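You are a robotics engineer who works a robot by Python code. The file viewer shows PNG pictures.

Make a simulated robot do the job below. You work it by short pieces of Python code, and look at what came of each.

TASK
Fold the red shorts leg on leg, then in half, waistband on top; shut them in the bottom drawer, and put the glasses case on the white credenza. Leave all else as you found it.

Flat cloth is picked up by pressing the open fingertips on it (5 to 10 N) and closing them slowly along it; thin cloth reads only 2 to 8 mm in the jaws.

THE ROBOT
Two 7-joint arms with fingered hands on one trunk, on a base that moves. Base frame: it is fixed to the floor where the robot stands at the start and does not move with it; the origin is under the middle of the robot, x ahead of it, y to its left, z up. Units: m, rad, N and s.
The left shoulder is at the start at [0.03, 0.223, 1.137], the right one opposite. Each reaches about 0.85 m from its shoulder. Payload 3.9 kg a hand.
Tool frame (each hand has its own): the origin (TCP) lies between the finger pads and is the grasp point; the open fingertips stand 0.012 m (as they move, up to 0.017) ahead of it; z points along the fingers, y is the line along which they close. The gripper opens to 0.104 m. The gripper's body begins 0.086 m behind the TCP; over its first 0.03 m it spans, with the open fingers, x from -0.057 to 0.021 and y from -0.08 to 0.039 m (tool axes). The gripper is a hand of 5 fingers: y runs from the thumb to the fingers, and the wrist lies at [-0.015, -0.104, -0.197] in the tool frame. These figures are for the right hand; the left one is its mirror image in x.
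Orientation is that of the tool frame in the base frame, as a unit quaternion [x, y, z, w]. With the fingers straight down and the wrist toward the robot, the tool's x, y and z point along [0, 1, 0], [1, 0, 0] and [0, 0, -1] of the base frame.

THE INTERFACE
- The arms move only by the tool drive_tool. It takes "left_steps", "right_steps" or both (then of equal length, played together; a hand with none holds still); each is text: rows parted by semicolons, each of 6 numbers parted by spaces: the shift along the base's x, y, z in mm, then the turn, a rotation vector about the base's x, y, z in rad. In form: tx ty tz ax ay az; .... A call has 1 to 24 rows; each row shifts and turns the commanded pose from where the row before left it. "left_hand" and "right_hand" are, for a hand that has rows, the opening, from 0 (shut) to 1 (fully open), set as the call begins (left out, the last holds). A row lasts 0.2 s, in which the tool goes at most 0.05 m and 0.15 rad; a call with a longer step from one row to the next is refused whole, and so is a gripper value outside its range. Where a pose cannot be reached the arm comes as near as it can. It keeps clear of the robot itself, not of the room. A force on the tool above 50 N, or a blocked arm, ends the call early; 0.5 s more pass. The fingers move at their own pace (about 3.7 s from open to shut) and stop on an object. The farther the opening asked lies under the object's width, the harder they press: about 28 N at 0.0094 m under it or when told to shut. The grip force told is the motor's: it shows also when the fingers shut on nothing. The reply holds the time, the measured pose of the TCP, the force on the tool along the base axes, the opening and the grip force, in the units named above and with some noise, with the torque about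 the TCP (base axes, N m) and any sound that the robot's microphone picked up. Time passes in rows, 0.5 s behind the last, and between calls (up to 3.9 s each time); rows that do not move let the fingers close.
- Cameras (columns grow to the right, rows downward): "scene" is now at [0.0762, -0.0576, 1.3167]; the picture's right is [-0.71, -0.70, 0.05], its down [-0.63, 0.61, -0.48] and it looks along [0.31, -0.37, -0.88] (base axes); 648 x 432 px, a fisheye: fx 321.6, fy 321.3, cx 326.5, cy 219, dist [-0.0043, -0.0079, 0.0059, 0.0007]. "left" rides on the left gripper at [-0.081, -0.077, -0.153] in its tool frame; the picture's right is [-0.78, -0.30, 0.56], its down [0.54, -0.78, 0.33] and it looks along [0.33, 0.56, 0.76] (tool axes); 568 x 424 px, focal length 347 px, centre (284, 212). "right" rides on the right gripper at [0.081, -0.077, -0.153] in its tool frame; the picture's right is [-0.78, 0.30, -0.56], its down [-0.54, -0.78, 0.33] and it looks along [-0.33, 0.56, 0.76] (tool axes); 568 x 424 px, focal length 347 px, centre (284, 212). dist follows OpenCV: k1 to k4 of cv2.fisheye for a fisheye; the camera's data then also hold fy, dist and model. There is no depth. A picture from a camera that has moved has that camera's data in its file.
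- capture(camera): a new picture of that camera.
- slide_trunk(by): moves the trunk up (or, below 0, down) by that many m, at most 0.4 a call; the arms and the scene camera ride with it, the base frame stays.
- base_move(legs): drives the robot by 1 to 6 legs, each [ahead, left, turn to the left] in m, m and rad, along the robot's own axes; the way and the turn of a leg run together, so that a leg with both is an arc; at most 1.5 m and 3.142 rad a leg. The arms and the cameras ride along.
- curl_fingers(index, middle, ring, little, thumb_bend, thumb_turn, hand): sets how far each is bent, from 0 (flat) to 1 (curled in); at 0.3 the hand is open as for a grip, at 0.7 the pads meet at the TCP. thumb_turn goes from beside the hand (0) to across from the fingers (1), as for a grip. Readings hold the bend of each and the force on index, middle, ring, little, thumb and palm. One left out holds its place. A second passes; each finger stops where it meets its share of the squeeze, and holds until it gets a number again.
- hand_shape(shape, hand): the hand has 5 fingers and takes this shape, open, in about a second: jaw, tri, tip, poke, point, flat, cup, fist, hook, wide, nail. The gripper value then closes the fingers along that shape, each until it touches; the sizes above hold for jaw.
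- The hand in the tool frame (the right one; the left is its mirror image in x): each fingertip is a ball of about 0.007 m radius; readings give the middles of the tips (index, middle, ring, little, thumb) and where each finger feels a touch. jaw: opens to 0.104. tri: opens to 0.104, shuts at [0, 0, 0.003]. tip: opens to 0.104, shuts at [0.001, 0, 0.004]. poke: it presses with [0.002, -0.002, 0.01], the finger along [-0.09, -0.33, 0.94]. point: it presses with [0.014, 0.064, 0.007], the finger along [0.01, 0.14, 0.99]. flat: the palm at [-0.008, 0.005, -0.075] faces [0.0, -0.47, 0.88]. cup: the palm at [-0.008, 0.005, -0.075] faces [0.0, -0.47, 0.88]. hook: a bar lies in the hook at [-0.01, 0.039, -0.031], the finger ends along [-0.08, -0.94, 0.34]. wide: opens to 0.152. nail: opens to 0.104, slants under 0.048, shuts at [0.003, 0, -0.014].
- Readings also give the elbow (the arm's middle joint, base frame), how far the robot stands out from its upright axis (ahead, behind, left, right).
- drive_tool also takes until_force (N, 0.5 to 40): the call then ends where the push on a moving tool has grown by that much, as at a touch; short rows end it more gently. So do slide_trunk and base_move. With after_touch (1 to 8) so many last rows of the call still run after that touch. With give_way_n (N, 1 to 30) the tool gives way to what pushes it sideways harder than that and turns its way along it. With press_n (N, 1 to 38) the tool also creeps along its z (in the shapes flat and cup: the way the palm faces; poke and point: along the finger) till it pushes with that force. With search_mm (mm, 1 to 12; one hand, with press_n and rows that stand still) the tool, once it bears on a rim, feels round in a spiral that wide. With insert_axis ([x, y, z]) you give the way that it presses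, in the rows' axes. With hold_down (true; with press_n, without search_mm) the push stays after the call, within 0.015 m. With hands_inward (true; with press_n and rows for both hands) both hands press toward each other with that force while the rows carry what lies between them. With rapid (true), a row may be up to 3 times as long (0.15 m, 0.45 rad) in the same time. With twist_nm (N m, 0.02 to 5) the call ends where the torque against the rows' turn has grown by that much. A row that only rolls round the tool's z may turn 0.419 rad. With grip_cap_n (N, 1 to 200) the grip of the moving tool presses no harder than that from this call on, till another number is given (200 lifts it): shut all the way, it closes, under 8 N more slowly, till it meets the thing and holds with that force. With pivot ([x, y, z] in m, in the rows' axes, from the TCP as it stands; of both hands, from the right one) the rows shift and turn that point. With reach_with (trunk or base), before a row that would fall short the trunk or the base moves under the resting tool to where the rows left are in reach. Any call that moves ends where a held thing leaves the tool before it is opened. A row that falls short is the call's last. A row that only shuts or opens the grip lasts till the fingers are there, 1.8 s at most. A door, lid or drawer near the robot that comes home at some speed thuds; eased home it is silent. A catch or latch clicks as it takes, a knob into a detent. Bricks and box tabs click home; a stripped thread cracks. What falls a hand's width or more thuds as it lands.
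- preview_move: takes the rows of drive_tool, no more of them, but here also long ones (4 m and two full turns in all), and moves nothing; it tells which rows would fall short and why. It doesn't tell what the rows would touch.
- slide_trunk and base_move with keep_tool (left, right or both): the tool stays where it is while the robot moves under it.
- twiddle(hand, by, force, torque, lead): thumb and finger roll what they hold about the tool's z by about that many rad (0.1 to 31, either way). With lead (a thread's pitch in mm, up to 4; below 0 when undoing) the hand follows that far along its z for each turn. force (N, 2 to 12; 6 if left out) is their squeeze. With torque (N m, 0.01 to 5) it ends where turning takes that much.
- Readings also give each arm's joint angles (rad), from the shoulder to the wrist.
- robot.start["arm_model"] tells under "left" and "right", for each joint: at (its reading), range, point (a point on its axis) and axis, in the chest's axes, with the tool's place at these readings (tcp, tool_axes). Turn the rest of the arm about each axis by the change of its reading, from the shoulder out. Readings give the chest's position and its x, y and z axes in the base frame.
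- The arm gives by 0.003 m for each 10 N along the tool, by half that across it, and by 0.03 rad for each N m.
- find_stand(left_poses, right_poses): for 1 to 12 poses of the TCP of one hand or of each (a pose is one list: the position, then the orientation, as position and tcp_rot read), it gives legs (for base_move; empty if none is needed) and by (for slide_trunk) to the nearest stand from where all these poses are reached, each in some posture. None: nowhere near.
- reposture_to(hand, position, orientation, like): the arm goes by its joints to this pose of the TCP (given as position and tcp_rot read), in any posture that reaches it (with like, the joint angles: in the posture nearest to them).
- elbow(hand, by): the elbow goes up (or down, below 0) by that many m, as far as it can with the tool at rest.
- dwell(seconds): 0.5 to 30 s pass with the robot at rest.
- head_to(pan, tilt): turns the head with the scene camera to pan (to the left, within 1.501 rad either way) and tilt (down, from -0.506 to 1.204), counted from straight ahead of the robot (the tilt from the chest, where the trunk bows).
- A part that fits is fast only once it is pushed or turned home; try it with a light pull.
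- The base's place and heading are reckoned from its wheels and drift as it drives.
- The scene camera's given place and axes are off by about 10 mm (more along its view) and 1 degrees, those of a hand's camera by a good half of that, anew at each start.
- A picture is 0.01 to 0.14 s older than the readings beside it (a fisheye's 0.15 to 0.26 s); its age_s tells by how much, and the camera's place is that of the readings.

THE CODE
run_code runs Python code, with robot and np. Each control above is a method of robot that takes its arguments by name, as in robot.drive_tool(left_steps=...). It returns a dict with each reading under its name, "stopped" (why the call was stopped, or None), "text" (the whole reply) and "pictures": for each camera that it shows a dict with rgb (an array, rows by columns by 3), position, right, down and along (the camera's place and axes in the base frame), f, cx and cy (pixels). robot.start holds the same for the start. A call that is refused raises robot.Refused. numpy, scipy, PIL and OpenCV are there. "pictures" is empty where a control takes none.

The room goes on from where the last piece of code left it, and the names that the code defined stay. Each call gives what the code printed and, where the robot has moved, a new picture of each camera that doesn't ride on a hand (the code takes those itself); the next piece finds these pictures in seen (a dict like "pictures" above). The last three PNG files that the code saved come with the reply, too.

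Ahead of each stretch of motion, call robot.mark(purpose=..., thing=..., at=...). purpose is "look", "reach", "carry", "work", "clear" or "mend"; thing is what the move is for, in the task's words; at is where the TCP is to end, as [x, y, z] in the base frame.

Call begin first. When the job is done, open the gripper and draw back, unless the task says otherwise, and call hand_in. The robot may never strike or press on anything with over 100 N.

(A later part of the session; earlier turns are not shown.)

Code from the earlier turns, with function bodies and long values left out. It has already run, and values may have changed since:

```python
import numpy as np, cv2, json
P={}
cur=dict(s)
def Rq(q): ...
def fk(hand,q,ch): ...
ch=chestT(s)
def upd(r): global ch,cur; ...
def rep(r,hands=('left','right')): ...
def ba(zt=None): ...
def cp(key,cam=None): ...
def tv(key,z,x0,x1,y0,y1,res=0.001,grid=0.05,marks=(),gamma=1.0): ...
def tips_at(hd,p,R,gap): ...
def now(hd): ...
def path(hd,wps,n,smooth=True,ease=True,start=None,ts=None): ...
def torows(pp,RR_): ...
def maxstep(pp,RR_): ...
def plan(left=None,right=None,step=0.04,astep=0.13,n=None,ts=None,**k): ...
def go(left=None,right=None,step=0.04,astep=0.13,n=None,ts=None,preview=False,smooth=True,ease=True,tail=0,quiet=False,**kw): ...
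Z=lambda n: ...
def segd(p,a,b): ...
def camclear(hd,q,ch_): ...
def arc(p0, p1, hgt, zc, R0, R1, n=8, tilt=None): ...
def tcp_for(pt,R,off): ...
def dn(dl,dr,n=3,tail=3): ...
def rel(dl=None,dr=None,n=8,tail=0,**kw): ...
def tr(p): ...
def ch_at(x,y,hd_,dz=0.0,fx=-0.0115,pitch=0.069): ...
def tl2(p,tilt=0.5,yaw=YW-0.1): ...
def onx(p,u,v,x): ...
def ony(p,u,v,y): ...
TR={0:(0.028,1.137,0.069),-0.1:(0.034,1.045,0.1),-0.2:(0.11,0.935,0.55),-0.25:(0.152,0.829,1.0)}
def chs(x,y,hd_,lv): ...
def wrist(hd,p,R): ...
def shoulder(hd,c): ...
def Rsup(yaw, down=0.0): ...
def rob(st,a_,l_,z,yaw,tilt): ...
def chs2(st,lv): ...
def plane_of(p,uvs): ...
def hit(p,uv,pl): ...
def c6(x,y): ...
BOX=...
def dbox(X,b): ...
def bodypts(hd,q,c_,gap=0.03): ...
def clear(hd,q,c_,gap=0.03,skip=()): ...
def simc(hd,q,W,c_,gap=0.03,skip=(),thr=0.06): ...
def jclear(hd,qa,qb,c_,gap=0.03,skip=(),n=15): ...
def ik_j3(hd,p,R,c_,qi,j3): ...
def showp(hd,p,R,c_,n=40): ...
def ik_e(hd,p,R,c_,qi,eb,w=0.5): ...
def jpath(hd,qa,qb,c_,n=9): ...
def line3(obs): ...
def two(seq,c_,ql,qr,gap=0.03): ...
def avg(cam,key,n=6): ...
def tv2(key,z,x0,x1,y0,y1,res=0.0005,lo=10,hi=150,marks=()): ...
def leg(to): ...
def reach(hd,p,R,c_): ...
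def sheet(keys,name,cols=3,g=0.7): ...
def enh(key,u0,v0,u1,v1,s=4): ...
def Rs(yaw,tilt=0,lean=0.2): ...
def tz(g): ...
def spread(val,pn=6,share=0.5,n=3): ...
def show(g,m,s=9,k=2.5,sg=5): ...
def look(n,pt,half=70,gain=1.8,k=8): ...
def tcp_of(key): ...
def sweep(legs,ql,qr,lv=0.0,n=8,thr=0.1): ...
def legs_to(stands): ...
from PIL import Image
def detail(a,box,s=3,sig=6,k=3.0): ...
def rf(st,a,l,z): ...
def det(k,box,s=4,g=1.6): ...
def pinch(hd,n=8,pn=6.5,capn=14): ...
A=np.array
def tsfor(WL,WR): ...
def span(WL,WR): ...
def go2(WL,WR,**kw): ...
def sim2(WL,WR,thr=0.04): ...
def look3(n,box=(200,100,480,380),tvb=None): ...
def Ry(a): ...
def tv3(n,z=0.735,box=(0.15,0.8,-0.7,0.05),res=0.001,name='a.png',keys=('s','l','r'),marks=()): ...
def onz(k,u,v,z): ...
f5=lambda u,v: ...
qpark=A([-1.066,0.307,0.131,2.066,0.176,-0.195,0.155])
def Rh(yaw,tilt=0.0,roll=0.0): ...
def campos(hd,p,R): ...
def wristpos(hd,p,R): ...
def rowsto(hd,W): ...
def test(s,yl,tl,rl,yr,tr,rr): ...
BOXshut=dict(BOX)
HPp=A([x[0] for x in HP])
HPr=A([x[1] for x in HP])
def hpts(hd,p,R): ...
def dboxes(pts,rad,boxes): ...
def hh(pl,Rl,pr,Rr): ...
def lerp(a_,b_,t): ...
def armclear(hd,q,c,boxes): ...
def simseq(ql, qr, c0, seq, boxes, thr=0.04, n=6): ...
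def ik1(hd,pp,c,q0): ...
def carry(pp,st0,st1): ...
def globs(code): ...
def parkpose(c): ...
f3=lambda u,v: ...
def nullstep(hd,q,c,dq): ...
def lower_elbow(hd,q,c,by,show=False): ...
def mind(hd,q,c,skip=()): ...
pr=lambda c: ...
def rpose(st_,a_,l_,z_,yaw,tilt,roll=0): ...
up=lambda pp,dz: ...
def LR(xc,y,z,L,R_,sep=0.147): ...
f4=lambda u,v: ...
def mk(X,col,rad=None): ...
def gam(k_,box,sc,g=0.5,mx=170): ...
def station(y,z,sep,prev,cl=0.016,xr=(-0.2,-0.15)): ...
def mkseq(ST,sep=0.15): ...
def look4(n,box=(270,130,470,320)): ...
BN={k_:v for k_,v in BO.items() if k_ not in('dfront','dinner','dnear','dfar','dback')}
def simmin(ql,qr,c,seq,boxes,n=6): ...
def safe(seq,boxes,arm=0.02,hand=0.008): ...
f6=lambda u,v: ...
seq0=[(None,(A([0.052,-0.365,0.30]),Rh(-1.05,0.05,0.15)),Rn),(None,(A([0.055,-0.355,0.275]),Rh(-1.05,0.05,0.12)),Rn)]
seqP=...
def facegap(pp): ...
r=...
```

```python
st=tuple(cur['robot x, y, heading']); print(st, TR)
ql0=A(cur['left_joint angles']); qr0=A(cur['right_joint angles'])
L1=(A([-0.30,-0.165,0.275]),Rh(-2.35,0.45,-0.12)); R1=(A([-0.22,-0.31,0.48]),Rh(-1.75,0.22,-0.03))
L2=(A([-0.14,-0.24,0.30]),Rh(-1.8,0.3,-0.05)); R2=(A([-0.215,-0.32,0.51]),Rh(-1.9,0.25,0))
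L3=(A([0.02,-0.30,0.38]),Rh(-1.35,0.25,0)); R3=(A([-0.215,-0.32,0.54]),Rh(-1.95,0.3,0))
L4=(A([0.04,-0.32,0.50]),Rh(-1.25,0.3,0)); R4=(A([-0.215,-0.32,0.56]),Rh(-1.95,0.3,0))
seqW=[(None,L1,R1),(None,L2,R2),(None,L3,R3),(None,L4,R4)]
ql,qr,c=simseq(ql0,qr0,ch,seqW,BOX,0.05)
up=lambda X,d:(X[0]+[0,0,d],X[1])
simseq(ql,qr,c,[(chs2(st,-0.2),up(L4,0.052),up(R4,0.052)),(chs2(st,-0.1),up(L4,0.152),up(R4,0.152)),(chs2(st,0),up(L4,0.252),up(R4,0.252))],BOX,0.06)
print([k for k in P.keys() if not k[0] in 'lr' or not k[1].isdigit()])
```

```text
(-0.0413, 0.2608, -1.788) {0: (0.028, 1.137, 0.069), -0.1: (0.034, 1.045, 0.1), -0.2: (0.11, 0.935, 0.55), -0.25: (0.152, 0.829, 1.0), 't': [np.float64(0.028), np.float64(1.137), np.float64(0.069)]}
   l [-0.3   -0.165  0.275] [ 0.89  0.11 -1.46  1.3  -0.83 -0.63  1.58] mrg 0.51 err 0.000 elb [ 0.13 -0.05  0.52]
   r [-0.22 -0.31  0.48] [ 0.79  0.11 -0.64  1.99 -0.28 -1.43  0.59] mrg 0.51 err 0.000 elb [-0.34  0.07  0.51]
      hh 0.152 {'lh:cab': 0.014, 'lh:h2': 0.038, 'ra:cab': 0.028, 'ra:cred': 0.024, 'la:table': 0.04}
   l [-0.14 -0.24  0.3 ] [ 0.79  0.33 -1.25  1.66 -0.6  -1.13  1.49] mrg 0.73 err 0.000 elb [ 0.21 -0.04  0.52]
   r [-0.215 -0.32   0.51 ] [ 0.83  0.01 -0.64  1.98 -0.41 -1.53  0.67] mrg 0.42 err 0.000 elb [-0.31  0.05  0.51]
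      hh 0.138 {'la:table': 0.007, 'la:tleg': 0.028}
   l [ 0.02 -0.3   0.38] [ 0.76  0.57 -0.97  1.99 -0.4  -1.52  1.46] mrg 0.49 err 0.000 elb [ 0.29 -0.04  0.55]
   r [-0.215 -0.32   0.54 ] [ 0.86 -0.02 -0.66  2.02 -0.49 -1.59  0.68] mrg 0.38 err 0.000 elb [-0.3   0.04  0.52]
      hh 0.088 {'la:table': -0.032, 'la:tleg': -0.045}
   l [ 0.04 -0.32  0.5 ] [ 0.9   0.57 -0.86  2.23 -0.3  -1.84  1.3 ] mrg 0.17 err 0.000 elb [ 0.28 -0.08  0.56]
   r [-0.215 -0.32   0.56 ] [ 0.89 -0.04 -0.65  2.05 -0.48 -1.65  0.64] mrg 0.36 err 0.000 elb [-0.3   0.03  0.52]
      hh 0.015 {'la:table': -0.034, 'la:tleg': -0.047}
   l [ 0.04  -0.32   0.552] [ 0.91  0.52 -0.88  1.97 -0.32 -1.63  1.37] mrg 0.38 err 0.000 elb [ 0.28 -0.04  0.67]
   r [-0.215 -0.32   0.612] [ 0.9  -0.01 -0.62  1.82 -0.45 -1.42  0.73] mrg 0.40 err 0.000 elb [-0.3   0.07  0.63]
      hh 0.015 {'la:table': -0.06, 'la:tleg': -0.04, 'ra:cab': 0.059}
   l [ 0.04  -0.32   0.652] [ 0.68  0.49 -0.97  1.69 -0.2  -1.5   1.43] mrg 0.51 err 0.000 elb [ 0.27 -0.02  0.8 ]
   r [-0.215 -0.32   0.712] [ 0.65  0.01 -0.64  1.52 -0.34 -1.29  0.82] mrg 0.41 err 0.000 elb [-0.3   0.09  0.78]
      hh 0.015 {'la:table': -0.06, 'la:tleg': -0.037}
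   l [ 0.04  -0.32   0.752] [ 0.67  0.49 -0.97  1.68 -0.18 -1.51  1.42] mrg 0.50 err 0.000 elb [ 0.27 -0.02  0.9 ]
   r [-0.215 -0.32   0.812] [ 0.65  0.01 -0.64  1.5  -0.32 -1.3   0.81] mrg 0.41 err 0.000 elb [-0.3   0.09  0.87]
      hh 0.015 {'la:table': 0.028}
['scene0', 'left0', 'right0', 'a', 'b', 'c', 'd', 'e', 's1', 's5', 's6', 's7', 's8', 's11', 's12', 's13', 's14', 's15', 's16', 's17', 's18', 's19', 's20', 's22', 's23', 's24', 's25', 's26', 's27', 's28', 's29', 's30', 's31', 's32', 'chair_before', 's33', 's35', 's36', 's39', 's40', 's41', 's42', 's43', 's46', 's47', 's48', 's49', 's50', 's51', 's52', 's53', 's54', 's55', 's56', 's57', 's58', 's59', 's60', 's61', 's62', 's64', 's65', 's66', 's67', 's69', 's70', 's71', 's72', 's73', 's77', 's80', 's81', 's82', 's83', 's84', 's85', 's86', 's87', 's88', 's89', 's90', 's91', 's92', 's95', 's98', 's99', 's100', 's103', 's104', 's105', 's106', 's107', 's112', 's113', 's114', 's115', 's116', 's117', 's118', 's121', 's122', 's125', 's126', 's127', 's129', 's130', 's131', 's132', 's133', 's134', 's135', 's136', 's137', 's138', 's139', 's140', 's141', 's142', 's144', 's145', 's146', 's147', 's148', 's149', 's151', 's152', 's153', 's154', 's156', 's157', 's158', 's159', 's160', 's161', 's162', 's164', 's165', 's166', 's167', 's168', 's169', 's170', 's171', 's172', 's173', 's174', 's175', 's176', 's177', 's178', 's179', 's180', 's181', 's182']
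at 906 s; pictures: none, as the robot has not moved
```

```python
def rise(ql,qr,c,L,R_,thr=0.06):
    return simseq(ql,qr,c,[(chs2(st,-0.2),up(L,0.052),up(R_,0.052)),(chs2(st,-0.1),up(L,0.152),up(R_,0.152)),(chs2(st,0),up(L,0.252),up(R_,0.252))],BOX,thr)
for La,Lb in [((A([-0.32,-0.17,0.27]),Rh(-2.3,0.42,-0.12)),(A([-0.24,-0.26,0.27]),Rh(-1.9,0.35,-0.08))),
              ((A([-0.28,-0.21,0.268]),Rh(-2.1,0.4,-0.12)),(A([-0.13,-0.34,0.28]),Rh(-1.4,0.3,0.0)))]:
    print('=====')
    R1=(A([-0.225,-0.31,0.49]),Rh(-1.75,0.22,-0.03)); R2=(A([-0.225,-0.32,0.52]),Rh(-1.9,0.25,0))
    ql,qr,c=simseq(ql0,qr0,ch,[(None,La,R1),(None,Lb,R2)],BOX,0.06)
    print('--'); rise(ql,qr,c,Lb,R2)
```

```text
=====
   l [-0.32 -0.17  0.27] [ 0.89  0.02 -1.45  1.21 -0.79 -0.66  1.57] mrg 0.42 err 0.000 elb [ 0.11 -0.05  0.52]
   r [-0.225 -0.31   0.49 ] [ 0.8   0.11 -0.63  2.01 -0.26 -1.45  0.58] mrg 0.50 err 0.000 elb [-0.34  0.06  0.51]
      hh 0.153 {'lh:cab': 0.011, 'lh:h2': 0.038, 'ra:cab': 0.028, 'ra:cred': 0.024, 'la:table': 0.05}
   l [-0.24 -0.26  0.27] [ 0.88  0.07 -1.28  1.25 -0.69 -0.93  1.57] mrg 0.47 err 0.000 elb [ 0.12 -0.05  0.52]
   r [-0.225 -0.32   0.52 ] [ 0.85  0.03 -0.63  2.01 -0.38 -1.55  0.65] mrg 0.43 err 0.000 elb [-0.32  0.04  0.52]
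      hh 0.145 {'la:table': 0.045, 'lh:h2': 0.053, 'ra:cab': 0.046, 'ra:cred': 0.054}
--
   l [-0.24  -0.26   0.322] [ 0.98 -0.1  -1.29  0.74 -0.86 -0.69  1.86] mrg 0.30 err 0.000 elb [ 0.07 -0.02  0.64]
   r [-0.225 -0.32   0.572] [ 0.87  0.04 -0.6   1.76 -0.36 -1.32  0.72] mrg 0.45 err 0.000 elb [-0.31  0.08  0.63]
      hh 0.145 {'la:table': 0.046, 'ra:cab': 0.056}
   l [-0.24  -0.26   0.422] [ 0.75 -0.32 -1.57  0.17 -0.84 -0.44  2.28] mrg 0.08 err 0.016 elb [0.01 0.03 0.8 ]
   r [-0.225 -0.32   0.672] [ 0.64  0.05 -0.63  1.44 -0.26 -1.19  0.79] mrg 0.45 err 0.000 elb [-0.31  0.1   0.77]
      hh 0.145 {}
   l [-0.24  -0.26   0.522] [ 0.73 -0.32 -1.57  0.17 -0.81 -0.44  2.25] mrg 0.08 err 0.016 elb [0.01 0.03 0.9 ]
   r [-0.225 -0.32   0.772] [ 0.63  0.05 -0.63  1.43 -0.24 -1.2   0.79] mrg 0.45 err 0.000 elb [-0.31  0.1   0.87]
      hh 0.145 {}
=====
   l [-0.28  -0.21   0.268] [ 0.86  0.06 -1.36  1.25 -0.79 -0.78  1.6 ] mrg 0.46 err 0.000 elb [ 0.12 -0.04  0.51]
   r [-0.225 -0.31   0.49 ] [ 0.8   0.11 -0.63  2.01 -0.26 -1.45  0.58] mrg 0.50 err 0.000 elb [-0.34  0.06  0.51]
      hh 0.148 {'lh:cab': 0.018, 'lh:h2': 0.038, 'ra:cab': 0.028, 'ra:cred': 0.024, 'la:table': 0.045}
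   l [-0.13 -0.34  0.28] [ 0.89  0.07 -1.05  1.23 -0.64 -1.25  1.6 ] mrg 0.47 err 0.000 elb [ 0.12 -0.06  0.52]
   r [-0.225 -0.32   0.52 ] [ 0.85  0.03 -0.63  2.01 -0.38 -1.55  0.65] mrg 0.43 err 0.000 elb [-0.32  0.04  0.52]
      hh 0.095 {'la:table': 0.042, 'ra:cab': 0.046, 'ra:cred': 0.054}
--
   l [-0.13  -0.34   0.332] [ 1.04 -0.11 -1.06  0.68 -0.7  -0.99  1.82] mrg 0.30 err 0.000 elb [ 0.07 -0.04  0.65]
   r [-0.225 -0.32   0.572] [ 0.87  0.04 -0.6   1.76 -0.36 -1.32  0.72] mrg 0.45 err 0.000 elb [-0.31  0.08  0.63]
      hh 0.095 {'la:table': 0.046, 'ra:cab': 0.056}
   l [-0.13  -0.34   0.432] [ 0.81 -0.28 -1.05  0.13 -0.74 -0.66  2.  ] mrg 0.09 err 0.023 elb [ 0.02 -0.    0.82]
   r [-0.225 -0.32   0.672] [ 0.64  0.05 -0.63  1.44 -0.26 -1.19  0.79] mrg 0.45 err 0.000 elb [-0.31  0.1   0.77]
      hh 0.095 {}
   l [-0.13  -0.34   0.532] [ 0.79 -0.29 -0.95  0.13 -0.82 -0.66  1.97] mrg 0.09 err 0.022 elb [ 0.02 -0.    0.91]
   r [-0.225 -0.32   0.772] [ 0.63  0.05 -0.63  1.43 -0.24 -1.2   0.79] mrg 0.45 err 0.000 elb [-0.31  0.1   0.87]
      hh 0.095 {}
at 906 s; pictures: none, as the robot has not moved
```

```python
R1=(A([-0.225,-0.31,0.49]),Rh(-1.75,0.22,-0.03)); R2=(A([-0.225,-0.32,0.52]),Rh(-1.9,0.25,0))
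La=(A([-0.30,-0.175,0.272]),Rh(-2.25,0.42,-0.12))
for Lb in [(A([-0.22,-0.245,0.28]),Rh(-1.9,0.4,-0.08)),(A([-0.22,-0.24,0.29]),Rh(-1.7,0.3,0.0)),(A([-0.20,-0.24,0.28]),Rh(-1.5,0.3,0.1))]:
    print('=====')
    ql,qr,c=simseq(ql0,qr0,ch,[(None,La,R1),(None,Lb,R2)],BOX,0.06)
    print('--'); rise(ql,qr,c,Lb,R2)
```

```text
=====
   l [-0.3   -0.175  0.272] [ 0.87  0.07 -1.43  1.27 -0.8  -0.71  1.57] mrg 0.47 err 0.000 elb [ 0.12 -0.04  0.51]
   r [-0.225 -0.31   0.49 ] [ 0.8   0.11 -0.63  2.01 -0.26 -1.45  0.58] mrg 0.50 err 0.000 elb [-0.34  0.06  0.51]
      hh 0.153 {'lh:cab': 0.014, 'lh:h2': 0.038, 'ra:cab': 0.028, 'ra:cred': 0.024, 'la:table': 0.045}
   l [-0.22  -0.245  0.28 ] [ 0.83  0.14 -1.29  1.37 -0.78 -0.96  1.6 ] mrg 0.54 err 0.000 elb [ 0.15 -0.04  0.51]
   r [-0.225 -0.32   0.52 ] [ 0.85  0.03 -0.63  2.01 -0.38 -1.55  0.65] mrg 0.43 err 0.000 elb [-0.32  0.04  0.52]
      hh 0.155 {'la:table': 0.036, 'ra:cab': 0.046, 'ra:cred': 0.054}
--
   l [-0.22  -0.245  0.332] [ 0.92 -0.   -1.29  0.93 -0.91 -0.76  1.85] mrg 0.40 err 0.000 elb [ 0.11 -0.01  0.63]
   r [-0.225 -0.32   0.572] [ 0.87  0.04 -0.6   1.76 -0.36 -1.32  0.72] mrg 0.45 err 0.000 elb [-0.31  0.08  0.63]
      hh 0.159 {'la:table': 0.036, 'ra:cab': 0.056}
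   l [-0.22  -0.245  0.432] [ 0.67 -0.22 -1.4   0.38 -0.99 -0.56  2.2 ] mrg 0.19 err 0.000 elb [0.05 0.03 0.78]
   r [-0.225 -0.32   0.672] [ 0.64  0.05 -0.63  1.44 -0.26 -1.19  0.79] mrg 0.45 err 0.000 elb [-0.31  0.1   0.77]
      hh 0.159 {}
   l [-0.22  -0.245  0.532] [ 0.65 -0.19 -1.38  0.44 -0.94 -0.56  2.12] mrg 0.21 err 0.000 elb [0.06 0.03 0.87]
   r [-0.225 -0.32   0.772] [ 0.63  0.05 -0.63  1.43 -0.24 -1.2   0.79] mrg 0.45 err 0.000 elb [-0.31  0.1   0.87]
      hh 0.159 {}
=====
   l [-0.3   -0.175  0.272] [ 0.87  0.07 -1.43  1.27 -0.8  -0.71  1.57] mrg 0.47 err 0.000 elb [ 0.12 -0.04  0.51]
   r [-0.225 -0.31   0.49 ] [ 0.8   0.11 -0.63  2.01 -0.26 -1.45  0.58] mrg 0.50 err 0.000 elb [-0.34  0.06  0.51]
      hh 0.153 {'lh:cab': 0.014, 'lh:h2': 0.038, 'ra:cab': 0.028, 'ra:cred': 0.024, 'la:table': 0.045}
   l [-0.22 -0.24  0.29] [ 0.81  0.   -1.22  1.33 -0.7  -1.23  1.5 ] mrg 0.41 err 0.000 elb [ 0.11 -0.03  0.51]
   r [-0.225 -0.32   0.52 ] [ 0.85  0.03 -0.63  2.01 -0.38 -1.55  0.65] mrg 0.43 err 0.000 elb [-0.32  0.04  0.52]
      hh 0.142 {'la:table': 0.044, 'ra:cab': 0.046, 'ra:cred': 0.054}
--
   l [-0.22  -0.24   0.342] [ 0.91 -0.12 -1.21  0.9  -0.74 -1.01  1.69] mrg 0.28 err 0.000 elb [ 0.07 -0.    0.64]
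   r [-0.225 -0.32   0.572] [ 0.87  0.04 -0.6   1.76 -0.36 -1.32  0.72] mrg 0.45 err 0.000 elb [-0.31  0.08  0.63]
      hh 0.142 {'la:table': 0.052, 'ra:cab': 0.056}
   l [-0.22  -0.24   0.442] [ 0.73 -0.32 -1.51  0.33 -0.49 -0.77  1.95] mrg 0.08 err 0.001 elb [0.01 0.03 0.8 ]
   r [-0.225 -0.32   0.672] [ 0.64  0.05 -0.63  1.44 -0.26 -1.19  0.79] mrg 0.45 err 0.000 elb [-0.31  0.1   0.77]
      hh 0.142 {}
   l [-0.22  -0.24   0.542] [ 0.73 -0.3  -1.55  0.37 -0.42 -0.79  1.93] mrg 0.10 err 0.000 elb [0.02 0.03 0.89]
   r [-0.225 -0.32   0.772] [ 0.63  0.05 -0.63  1.43 -0.24 -1.2   0.79] mrg 0.45 err 0.000 elb [-0.31  0.1   0.87]
      hh 0.142 {}
=====
   l [-0.3   -0.175  0.272] [ 0.87  0.07 -1.43  1.27 -0.8  -0.71  1.57] mrg 0.47 err 0.000 elb [ 0.12 -0.04  0.51]
   r [-0.225 -0.31   0.49 ] [ 0.8   0.11 -0.63  2.01 -0.26 -1.45  0.58] mrg 0.50 err 0.000 elb [-0.34  0.06  0.51]
      hh 0.153 {'lh:cab': 0.014, 'lh:h2': 0.038, 'ra:cab': 0.028, 'ra:cred': 0.024, 'la:table': 0.045}
   l [-0.2  -0.24  0.28] [ 0.79 -0.12 -1.16  1.18 -0.78 -1.41  1.56] mrg 0.29 err 0.000 elb [ 0.07 -0.01  0.51]
   r [-0.225 -0.32   0.52 ] [ 0.85  0.03 -0.63  2.01 -0.38 -1.55  0.65] mrg 0.43 err 0.000 elb [-0.32  0.04  0.52]
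      hh 0.150 {'la:table': 0.046, 'ra:cab': 0.046, 'ra:cred': 0.054, 'lh:h2': 0.034, 'lh:cab': 0.056}
--
   l [-0.2   -0.24   0.332] [ 0.93 -0.27 -1.14  0.66 -0.79 -1.17  1.79] mrg 0.13 err 0.000 elb [0.03 0.01 0.65]
   r [-0.225 -0.32   0.572] [ 0.87  0.04 -0.6   1.76 -0.36 -1.32  0.72] mrg 0.45 err 0.000 elb [-0.31  0.08  0.63]
      hh 0.150 {'lh:cab': 0.056, 'lh:h2': 0.034, 'ra:cab': 0.056}
   l [-0.2   -0.24   0.432] [ 0.74 -0.32 -1.57  0.36 -0.31 -0.96  1.94] mrg 0.08 err 0.016 elb [0.01 0.03 0.8 ]
   r [-0.225 -0.32   0.672] [ 0.64  0.05 -0.63  1.44 -0.26 -1.19  0.79] mrg 0.45 err 0.000 elb [-0.31  0.1   0.77]
      hh 0.150 {'lh:cab': 0.056, 'lh:h2': 0.06, 'lh:h1': 0.035}
   l [-0.2   -0.24   0.532] [ 0.73 -0.32 -1.57  0.37 -0.29 -0.97  1.92] mrg 0.08 err 0.016 elb [0.01 0.03 0.9 ]
   r [-0.225 -0.32   0.772] [ 0.63  0.05 -0.63  1.43 -0.24 -1.2   0.79] mrg 0.45 err 0.000 elb [-0.31  0.1   0.87]
      hh 0.150 {'lh:cab': 0.056, 'lh:h1': 0.034}
at 906 s; pictures: none, as the robot has not moved
```

```python
Lb=(A([-0.22,-0.245,0.285]),Rh(-1.82,0.38,-0.05))
robot.mark(purpose='clear',thing='bottom drawer',at=[-0.22,-0.245,0.285])
r=go(left=[La,Lb],right=[R1,R2],step=0.025,astep=0.08)
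for hd in('left','right'): print({k_:round(float(v),3) for k_,v in armclear(hd,A(cur[hd+'_joint angles']),ch,BOX).items() if v<0.08})
rise(A(cur['left_joint angles']),A(cur['right_joint angles']),ch,Lb,R2);
```

```text
t 909.8 stopped None {"left joints allow a turn about the tool's z of": [2.094, -0.873], "right joints allow a turn about the tool's z of": [1.047, -4.363], 'stops so far': '3, the hardest at 69 N'}
left p [-0.2195, -0.2449, 0.2855] q [0.973, -0.128, -0.048, 0.185] F [0.2, 0.8, -0.7] gap 0.0 grip 3.2 ff [0.0, 0.1, 0.0, 0.0, 0.0, 0.1]
     j [0.808, 0.098, -1.257, 1.37, -0.771, -1.07, 1.56] elbow [0.134, -0.029, 0.51]
right p [-0.224, -0.3201, 0.5187] q [0.979, -0.162, -0.021, 0.124] F [0.8, 0.4, -0.4] gap 0.04 grip 0.1 ff [0.0, 0.0, 0.0, 0.0, 0.0, 0.0]
     j [0.993, 0.188, -0.808, 2.005, -0.255, -1.628, 0.876] elbow [-0.374, 0.018, 0.539]
base [-0.0413, 0.2608, -1.788] chest [-0.0703, 0.1429, 0.8434] trunk [0.001, 0.392] out [0.66, 0.47, 0.31, 0.34]
{'table': 0.041}
{'cab': -0.001, 'h1': 0.068, 'cred': 0.019}
   l [-0.22  -0.245  0.337] [ 0.91 -0.05 -1.26  0.92 -0.86 -0.86  1.79] mrg 0.36 err 0.000 elb [ 0.1  -0.01  0.63]
   r [-0.225 -0.32   0.572] [ 1.    0.2  -0.8   1.76 -0.25 -1.38  0.93] mrg 0.60 err 0.000 elb [-0.36  0.06  0.65]
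      hh 0.153 {'la:table': 0.042, 'ra:cab': 0.004, 'ra:cred': 0.019}
   l [-0.22  -0.245  0.437] [ 0.67 -0.26 -1.35  0.37 -0.89 -0.64  2.08] mrg 0.15 err 0.000 elb [0.03 0.03 0.79]
   r [-0.225 -0.32   0.672] [ 0.76  0.18 -0.86  1.44 -0.13 -1.22  0.99] mrg 0.58 err 0.000 elb [-0.35  0.08  0.8 ]
      hh 0.154 {'ra:cab': 0.038, 'ra:cred': 0.028}
   l [-0.22  -0.245  0.537] [ 0.65 -0.23 -1.33  0.43 -0.84 -0.65  2.01] mrg 0.17 err 0.000 elb [0.04 0.03 0.88]
   r [-0.225 -0.32   0.772] [ 0.75  0.18 -0.86  1.43 -0.11 -1.23  0.99] mrg 0.58 err 0.000 elb [-0.35  0.08  0.89]
      hh 0.154 {}
at 910 s; pictures: scene
```

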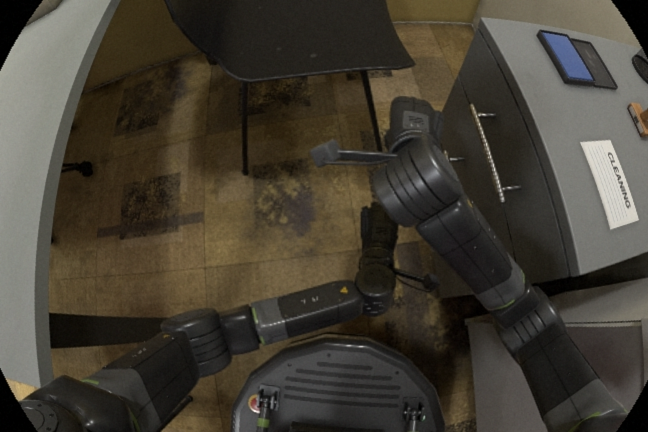

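```python
robot.mark(purpose='clear',thing='bottom drawer',at=[-0.22,-0.245,0.537])
def aclr(th=0.08):
    o={hd:{k_:round(float(v),3) for k_,v in armclear(hd,A(cur[hd+'_joint angles']),ch,BOX).items() if v<th} for hd in('left','right')}
    print(o); return min([9]+[v for d in o.values() for v in d.values()])
r=upd(robot.slide_trunk(by=0.06)); rep(r)
m=aclr()
if not r['stopped'] and m>0.012:
    r=upd(robot.slide_trunk(by=0.192)); rep(r); aclr()
```

```text
t 911.2 stopped None {'stops so far': '3, the hardest at 69 N'}
left p [-0.2206, -0.2458, 0.3464] q [0.973, -0.129, -0.048, 0.186] F [0.2, 0.1, -0.3] gap 0.0 grip 3.0 ff [0.0, 0.0, 0.1, 0.0, 0.0, 0.1]
     j [0.438, -0.162, -0.684, 1.166, -1.112, -0.642, 1.325] elbow [0.079, 0.083, 0.588]
right p [-0.2245, -0.3212, 0.5794] q [0.979, -0.165, -0.02, 0.122] F [1.0, 0.5, -0.2] gap 0.04 grip 0.1 ff [0.0, 0.0, 0.0, 0.1, 0.0, 0.0]
     j [0.667, -0.11, -0.478, 1.841, -0.447, -1.372, 0.531] elbow [-0.266, 0.082, 0.601]
base [-0.0413, 0.2608, -1.788] chest [-0.0619, 0.1813, 0.9228] trunk [-0.059, 0.332] out [0.66, 0.46, 0.28, 0.28]
{'left': {}, 'right': {}}
t 914.1 stopped None {'stops so far': '3, the hardest at 69 N'}
left p [-0.2198, -0.2459, 0.5391] q [0.973, -0.128, -0.048, 0.187] F [0.1, 0.3, -0.4] gap 0.0 grip 3.1 ff [0.1, 0.1, 0.1, 0.0, 0.1, 0.0]
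     j [0.66, -0.157, -1.412, 0.572, -0.728, -0.714, 1.962] elbow [0.06, 0.023, 0.869]
right p [-0.224, -0.3209, 0.772] q [0.979, -0.161, -0.019, 0.124] F [0.5, 0.7, 0.0] gap 0.04 grip 0.1 ff [0.0, 0.1, 0.0, 0.1, 0.0, 0.0]
     j [0.684, 0.103, -0.738, 1.45, -0.19, -1.236, 0.881] elbow [-0.331, 0.088, 0.875]
base [-0.0413, 0.2608, -1.788] chest [-0.043, 0.2691, 1.1362] trunk [-0.251, 0.14] out [0.66, 0.39, 0.28, 0.32]
{'left': {}, 'right': {}}
at 914 s; pictures: scene
```

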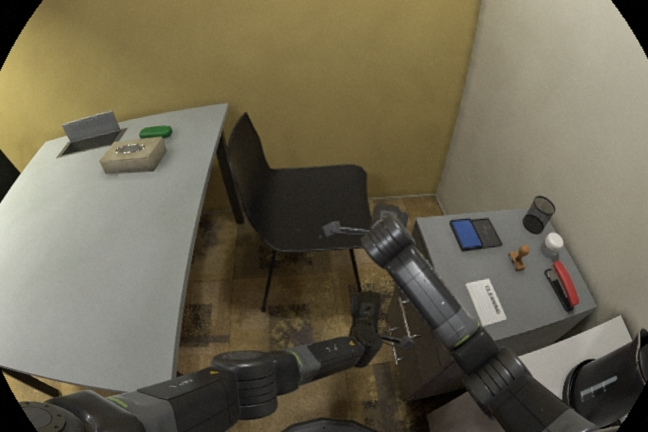

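```python
avg('scene','s183',12)
Image.fromarray(gam('s183',(40,90,260,200),6,g=0.85)).save('a.png')
Image.fromarray(gam('s161',(0,0,648,432),2,g=0.8)).save('b.png')
```

```text
at 914 s; pictures: a.png, b.png
```

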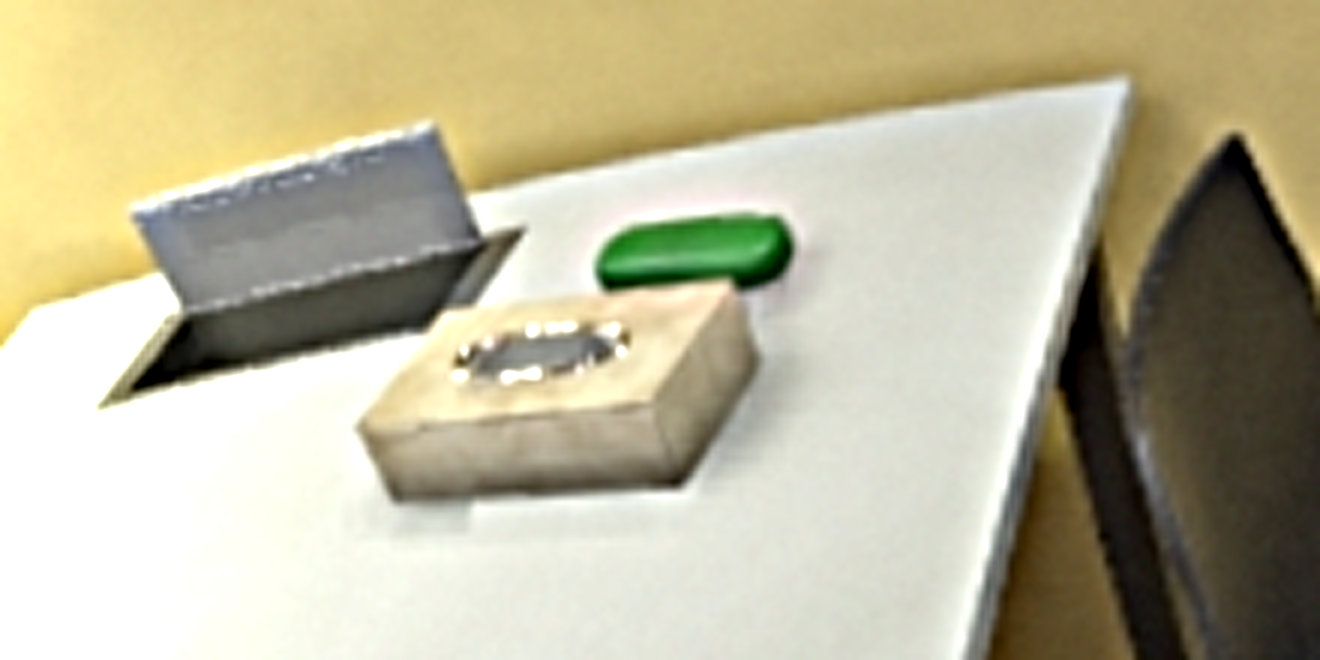

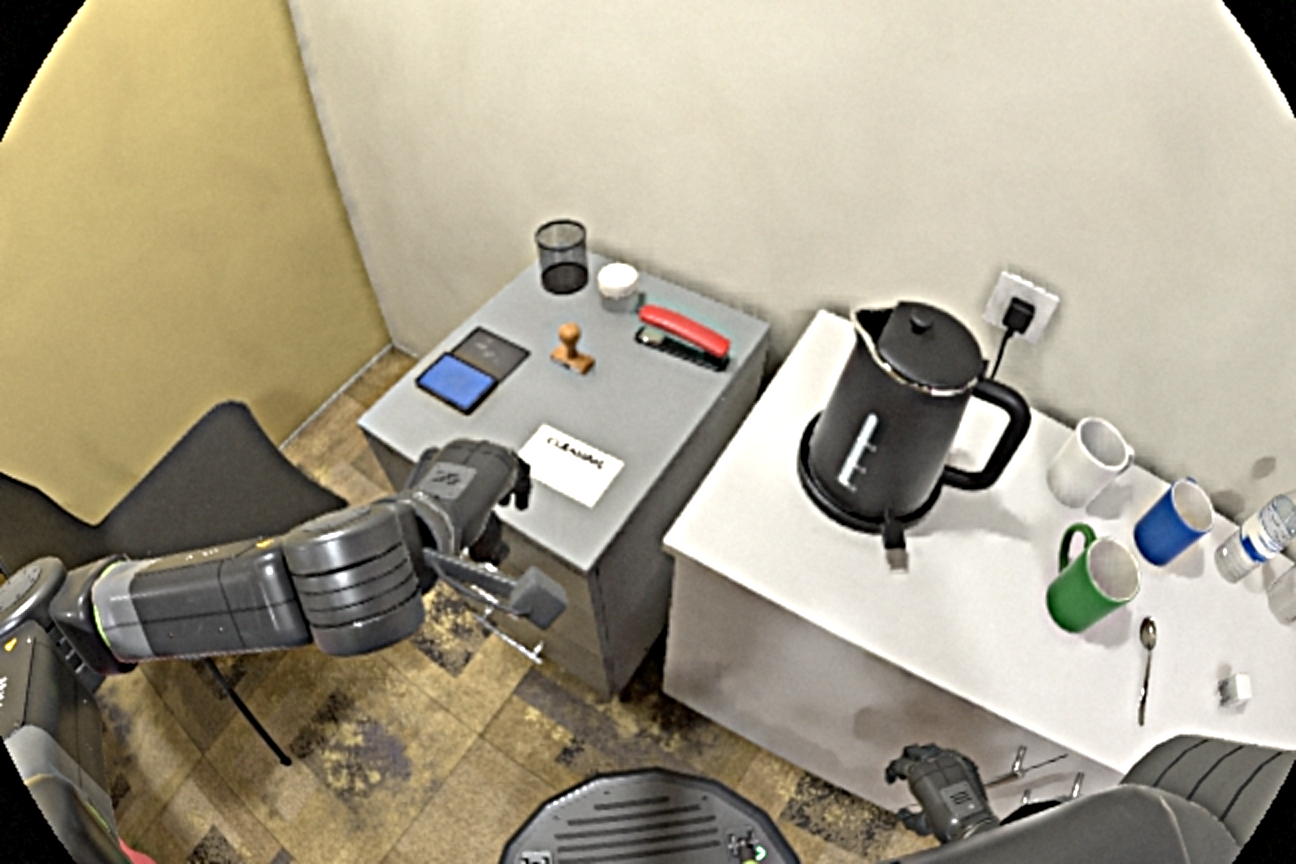

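```python
f6=lambda u,v:(40+u/6-0.42,90+v/6-0.42)
for nm,uv,z in [('b1',(395,500),.73),('b2',(685,485),.73),('b3',(758,360),.73),('t1',(360,428),.79),('t2',(652,402),.79),('t3',(733,280),.79),('t4',(445,312),.79),
                ('t1',(360,428),.80),('t2',(652,402),.80),('t3',(733,280),.80),
                ('cL',(596,265),.748),('cR',(795,243),.748),('cC',(695,252),.75),('tc',(1130,78),.73)]:
    print(nm,onz('s183',*f6(*uv),z).round(3))
f2=lambda u,v:(u/2-0.25,v/2-0.25)
for nm,uv,z in [('corner',(665,543),.72),('edge',(1118,770),.72),('back',(822,310),.72),('kbase',(800,470),.73),('kbase',(860,532),.72),('sw',(897,565),.745),('handle',(1030,420),.88),('gmug',(1048,600),.72),('gmug',(1075,630),.72),('gh',(1065,545),.77),('wmug',(1052,480),.72),('spoon',(1148,622),.72),('spoon',(1142,722),.72)]:
    print(nm,onz('s161',*f2(*uv),z).round(3))
print(np.round(HPp,3).tolist(),HPr)
```

```text
b1 [ 0.702 -0.753  0.73 ]
b2 [ 0.467 -0.72   0.73 ]
b3 [ 0.455 -0.844  0.73 ]
t1 [ 0.699 -0.751  0.79 ]
t2 [ 0.467 -0.722  0.79 ]
t3 [ 0.453 -0.846  0.79 ]
t4 [ 0.69  -0.876  0.79 ]
t1 [ 0.686 -0.735  0.8  ]
t2 [ 0.457 -0.707  0.8  ]
t3 [ 0.444 -0.829  0.8  ]
cL [ 0.623 -0.977  0.748]
cR [ 0.456 -0.957  0.748]
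cC [ 0.536 -0.965  0.75 ]
tc [ 0.254 -1.176  0.73 ]
corner [-0.441  0.027  0.72 ]
edge [-0.44   0.618  0.72 ]
back [-0.897  0.026  0.72 ]
kbase [-0.602  0.115  0.73 ]
kbase [-0.568  0.211  0.72 ]
sw [-0.535  0.263  0.745]
handle [-0.686  0.327  0.88 ]
gmug [-0.602  0.461  0.72 ]
gmug [-0.581  0.508  0.72 ]
gh [-0.647  0.445  0.77 ]
wmug [-0.782  0.429  0.72 ]
spoon [-0.642  0.619  0.72 ]
spoon [-0.508  0.638  0.72 ]
[[-0.015, -0.104, -0.197], [-0.015, -0.07, -0.14], [-0.015, -0.035, -0.1], [-0.035, 0.015, -0.07], [0.0, 0.015, -0.07], [-0.0, -0.05, -0.065], [0.0, 0.022, -0.03], [-0.04, 0.022, -0.035], [0.0, -0.03, -0.025], [0.0, 0.007, 0.003], [-0.042, 0.01, -0.012], [0.085, -0.084, -0.162], [0.055, -0.09, -0.17], [0.03, -0.095, -0.175]] [0.046 0.032 0.035 0.023 0.023 0.025 0.01  0.012 0.012 0.007 0.008 0.023 0.012 0.012]
at 914 s; pictures: none, as the robot has not moved
```

```python
BOX['tissue']=((0.455,-0.865,0.73),(0.70,-0.72,0.792)); BOX['items']=BN['items']; BOX['wall']=((-2,-1.4,0),(2,-1.22,2.5)); BOX['mugs']=((-0.85,0.42,0.72),(-0.575,0.72,0.83))
print(BOX['items'])
ql0=A(cur['left_joint angles']); qr0=A(cur['right_joint angles'])
for G,lv in [((0,-0.24,-1.85),-0.15),((-0.01,-0.23,-1.79),-0.15),((0,-0.24,-1.79),-0.12),((0.0,-0.25,-1.79),-0.1)]:
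    c=chs2(G,lv)
    for tilt,roll in((0.1,0),(0.12,0.12),(0.12,-0.12)):
        T=(A([0.525,-0.963,0.747]),Rh(-1.69,tilt,roll))
        q=ik1('left',T,c,A([0.9,0.3,-0.6,1.0,-0.3,-1.2,0.6])); f=fk('left',q,c)
        print(G,lv,tilt,roll,q.round(2),'err %.3f'%np.linalg.norm(f[0]-T[0]),'wrist',(T[0]+T[1]@A([0.015,-0.104,-0.197])).round(3),'elb',f[2][3].round(2),{k:v for k,v in clear('left',q,c,0.08).items() if v[0]<0.05})
print('parked')
for stn,lv in [((-0.04,0.26,-1.788),0),((-0.02,0,-1.788),0),((0,-0.24,-1.79),0),((0,-0.24,-1.79),-0.15),((-0.02,0,-1.788),-0.15),((-0.02,0.26,-1.788),-0.15),((-0.03,0.3,-2.1),-0.15),((-0.04,0.33,-2.4),-0.15),((-0.05,0.35,-2.75),-0.15)]:
    c=chs2(stn,lv); f=fk('right',A(qpark),c)
    print(stn,lv,f[0].round(2),f[2][3].round(2),{k:v for k,v in clear('right',A(qpark),c).items() if v[0]<0.1})
```

```text
((-0.9, -0.44, 0.657), (-0.42, -0.06, 0.76))
(0, -0.24, -1.85) -0.15 0.1 0 [ 1.08  0.91  0.29  0.82  0.8  -1.26 -0.62] err 0.000 wrist [ 0.555 -0.843  0.933] elb [ 0.41 -0.59  0.86] {'table': (0.002, 'hand'), 'tissue': (0.02, 'hand')}
(0, -0.24, -1.85) -0.15 0.12 0.12 [ 0.96  0.92  0.26  0.98  0.79 -1.19 -0.54] err 0.000 wrist [ 0.531 -0.836  0.931] elb [ 0.41 -0.57  0.84] {'table': (0.001, 'hand'), 'tissue': (0.017, 'hand')}
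(0, -0.24, -1.85) -0.15 0.12 -0.12 [ 1.18  0.91  0.35  0.67  0.82 -1.29 -0.7 ] err 0.000 wrist [ 0.578 -0.842  0.927] elb [ 0.41 -0.6   0.88] {'table': (0.001, 'hand'), 'tissue': (0.019, 'hand')}
(-0.01, -0.23, -1.79) -0.15 0.1 0 [ 1.31  0.84  0.17  0.61  0.74 -1.2  -0.71] err 0.000 wrist [ 0.555 -0.843  0.933] elb [ 0.39 -0.59  0.89] {'table': (0.002, 'hand'), 'tissue': (0.02, 'hand')}
(-0.01, -0.23, -1.79) -0.15 0.12 0.12 [ 1.16  0.86  0.12  0.81  0.75 -1.14 -0.6 ] err 0.000 wrist [ 0.531 -0.836  0.931] elb [ 0.4  -0.57  0.86] {'table': (0.001, 'hand'), 'tissue': (0.017, 'hand')}
(-0.01, -0.23, -1.79) -0.15 0.12 -0.12 [ 1.48  0.85  0.23  0.36  0.71 -1.19 -0.83] err 0.000 wrist [ 0.578 -0.842  0.927] elb [ 0.39 -0.6   0.92] {'table': (0.001, 'hand'), 'tissue': (0.019, 'hand')}
(0, -0.24, -1.79) -0.12 0.1 0 [ 1.18  0.8   0.16  0.54  0.73 -1.11 -0.73] err 0.000 wrist [ 0.555 -0.843  0.933] elb [ 0.4  -0.58  0.91] {'table': (0.002, 'hand'), 'tissue': (0.02, 'hand')}
(0, -0.24, -1.79) -0.12 0.12 0.12 [ 1.02  0.82  0.09  0.76  0.75 -1.06 -0.61] err 0.000 wrist [ 0.531 -0.836  0.931] elb [ 0.4  -0.56  0.89] {'table': (0.001, 'hand'), 'tissue': (0.017, 'hand')}
(0, -0.24, -1.79) -0.12 0.12 -0.12 [ 1.43  0.82  0.26  0.15  0.66 -1.05 -0.93] err 0.000 wrist [ 0.578 -0.842  0.927] elb [ 0.4  -0.6   0.97] {'table': (0.001, 'hand'), 'tissue': (0.019, 'hand')}
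(0.0, -0.25, -1.79) -0.1 0.1 0 [ 1.12  0.78  0.17  0.44  0.72 -1.04 -0.79] err 0.000 wrist [ 0.555 -0.843  0.933] elb [ 0.39 -0.58  0.94] {'table': (0.002, 'hand'), 'tissue': (0.02, 'hand')}
(0.0, -0.25, -1.79) -0.1 0.12 0.12 [ 0.94  0.79  0.09  0.69  0.75 -1.   -0.65] err 0.000 wrist [ 0.531 -0.836  0.931] elb [ 0.4  -0.56  0.91] {'table': (0.001, 'hand'), 'tissue': (0.017, 'hand')}
(0.0, -0.25, -1.79) -0.1 0.12 -0.12 [ 1.31  0.81  0.23  0.13  0.73 -0.99 -0.95] err 0.003 wrist [ 0.578 -0.842  0.927] elb [ 0.4  -0.59  0.98] {'table': (0.002, 'hand'), 'tissue': (0.016, 'hand')}
parked
(-0.04, 0.26, -1.788) 0 [-0.36  0.21  0.61] [-0.3   0.57  0.99] {'cred': (0.031, 'hand')}
(-0.02, 0, -1.788) 0 [-0.34 -0.05  0.61] [-0.28  0.31  0.99] {'cab': (-0.009, 'hand'), 'h1': (0.098, 'hand'), 'cred': (0.073, 'hand'), 'items': (0.023, 'hand')}
(0, -0.24, -1.79) 0 [-0.32 -0.28  0.61] [-0.26  0.07  0.99] {'cab': (0.011, 'hand'), 'h1': (0.03, 'hand'), 'items': (0.041, 'hand')}
(0, -0.24, -1.79) -0.15 [-0.3  -0.19  0.46] [-0.26  0.06  0.92] {'cab': (0.025, 'hand'), 'h1': (-0.001, 'hand'), 'h2': (0.052, 'hand'), 'items': (0.08, 'hand')}
(-0.02, 0, -1.788) -0.15 [-0.32  0.04  0.46] [-0.28  0.29  0.92] {'cab': (0.046, 'hand'), 'cred': (0.067, 'hand')}
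(-0.02, 0.26, -1.788) -0.15 [-0.32  0.3   0.46] [-0.28  0.55  0.92] {'cred': (0.067, 'hand')}
(-0.03, 0.3, -2.1) -0.15 [-0.3   0.43  0.46] [-0.19  0.66  0.92] {'cred': (0.081, 'hand')}
(-0.04, 0.33, -2.4) -0.15 [-0.26  0.54  0.46] [-0.09  0.72  0.92] {}
(-0.05, 0.35, -2.75) -0.15 [-0.19  0.62  0.46] [0.04 0.74 0.92] {}
at 914 s; pictures: none, as the robot has not moved
```

```python
G=(0.0,-0.24,-1.79)
Rn=now('right')
WL=[(A([-0.07,-0.27,0.60]),Rh(-1.7,0.33,0)),(A([0.10,-0.30,0.76]),Rh(-1.62,0.27,0.03)),(A([0.28,-0.345,0.92]),Rh(-1.62,0.2,0.06)),(A([0.46,-0.385,0.99]),Rh(-1.67,0.14,0.1))]
ql,qr,c=simseq(ql0,qr0,ch,[(None,w,Rn) for w in WL],BOX,0.08)
legs=legs_to([(-0.025,-0.04,-1.79),G]); print(legs)
sweep(legs_to([G]),ql,qr,0.0,n=5);
go(left=WL,preview=True);
```

```text
l [-0.07 -0.27  0.6 ] [ 0.63  0.35 -1.32  1.32 -0.4  -1.    1.62] mrg 0.75 err 0.000 elb [ 0.22 -0.    0.87]
   r [-0.224 -0.321  0.772] [ 0.68  0.11 -0.74  1.45 -0.19 -1.23  0.88] mrg 0.51 err 0.000 elb [-0.33  0.09  0.87]
      hh 0.128 {'la:table': 0.08}
   l [ 0.1  -0.3   0.76] [ 0.77  0.92 -1.17  1.92  0.08 -1.14  1.37] mrg 0.59 err 0.000 elb [ 0.38 -0.01  0.97]
   r [-0.224 -0.321  0.772] [ 0.68  0.11 -0.74  1.45 -0.19 -1.23  0.88] mrg 0.51 err 0.000 elb [-0.33  0.09  0.87]
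      hh 0.079 {}
   l [ 0.28  -0.345  0.92 ] [ 1.04  1.37 -1.01  1.87  0.82 -0.96  0.82] mrg 0.64 err 0.000 elb [0.46 0.04 1.1 ]
   r [-0.224 -0.321  0.772] [ 0.68  0.11 -0.74  1.45 -0.19 -1.23  0.88] mrg 0.51 err 0.000 elb [-0.33  0.09  0.87]
      hh 0.113 {}
   l [ 0.46  -0.385  0.99 ] [ 1.2   1.39 -0.9   1.27  1.36 -0.99 -0.06] mrg 1.02 err 0.000 elb [0.47 0.04 1.11]
   r [-0.224 -0.321  0.772] [ 0.68  0.11 -0.74  1.45 -0.19 -1.23  0.88] mrg 0.51 err 0.000 elb [-0.33  0.09  0.87]
      hh 0.317 {}
[[0.29013888183351355, 0.08102955940384456, -0.0020000000000000018], [0.1897778738794707, 0.06789225718583602, 0.0]]
[-0.03  0.16 -1.79] L [ 0.47 -0.48  1.  ] {} R [-0.21 -0.42  0.78] {}
[-0.02  0.06 -1.79] L [ 0.48 -0.58  1.  ] {} R [-0.21 -0.52  0.78] {}
[-0.02 -0.04 -1.79] L [ 0.49 -0.69  1.  ] {} R [-0.2  -0.62  0.78] {}
[-0.01 -0.14 -1.79] L [ 0.49 -0.79  1.  ] {} R [-0.19 -0.72  0.78] {}
[ 0.   -0.24 -1.79] L [ 0.5  -0.89  1.  ] {} R [-0.18 -0.82  0.78] {}
24 rows: ['every row is in reach']
at 914 s; pictures: scene
```

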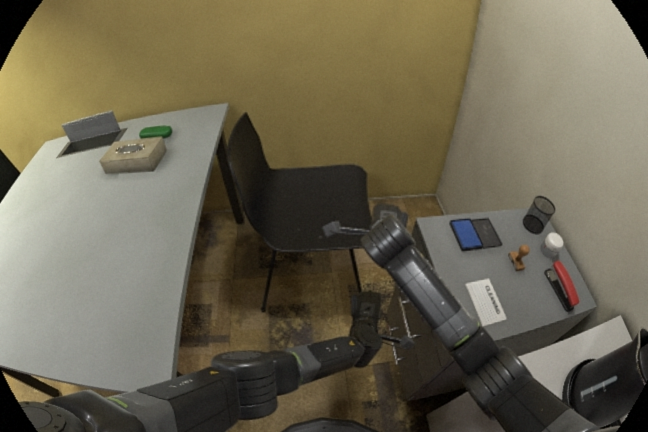

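```python
robot.mark(purpose='reach',thing='glasses case',at=[0.5,-0.886,0.99])
r=go(left=WL,step=0.045,astep=0.12,left_hand=1.0)
m=aclr()
if not r['stopped'] and m>0.03 and np.linalg.norm(now('left')[0]-WL[-1][0])<0.01:
    upd(robot.head_to(pan=0.55,tilt=0.75))
    r=upd(robot.base_move(legs=legs_to([(-0.025,-0.04,-1.79),G]))); rep(r); aclr()
    avg('left','l184',8); avg('scene','s184',12)
    Image.fromarray(gam('l184',(0,0,568,424),2,g=0.9,mx=230)).save('a.png')
    Image.fromarray(gam('s184',(0,0,648,432),2,g=0.9,mx=200)).save('b.png')
```

```text
t 921.3 stopped None {"left joints allow a turn about the tool's z of": [0.873, -2.443], 'stops so far': '3, the hardest at 69 N'}
left p [0.4607, -0.3841, 0.9881] q [0.995, -0.043, 0.046, 0.072] F [0.4, 0.0, -0.3] gap 0.1038 grip 0.1 ff [0.0, 0.0, 0.0, 0.0, 0.1, 0.0]
     j [1.19, 1.389, -0.887, 1.279, 1.354, -0.984, -0.047] elbow [0.464, 0.046, 1.113]
base [-0.0413, 0.2608, -1.788] chest [-0.0396, 0.2692, 1.1365] trunk [-0.251, 0.14] out [0.66, 0.39, 0.68, 0.32]
{'left': {}, 'right': {}}
t 926.6 stopped None {'stops so far': '3, the hardest at 69 N'}
left p [0.4985, -0.8692, 0.9895] q [0.995, -0.044, 0.046, 0.073] F [0.3, 0.0, -0.2] gap 0.1038 grip 0.1 ff [0.0, 0.1, 0.0, 0.1, 0.0, 0.1]
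     j [1.192, 1.391, -0.885, 1.281, 1.354, -0.988, -0.045] elbow [0.503, -0.44, 1.114]
right p [-0.1846, -0.8053, 0.7735] q [0.979, -0.162, -0.021, 0.125] F [0.7, 0.4, -0.1] gap 0.04 grip 0.0 ff [0.0, 0.0, 0.1, 0.0, 0.0, 0.0]
     j [0.682, 0.106, -0.738, 1.452, -0.19, -1.234, 0.88] elbow [-0.293, -0.396, 0.875]
base [-0.0064, -0.2215, -1.783] chest [-0.0007, -0.2155, 1.1366] trunk [-0.252, 0.14] out [0.66, 0.39, 0.68, 0.32]
{'left': {}, 'right': {}}
at 927 s; pictures: scene, a.png, b.png
```

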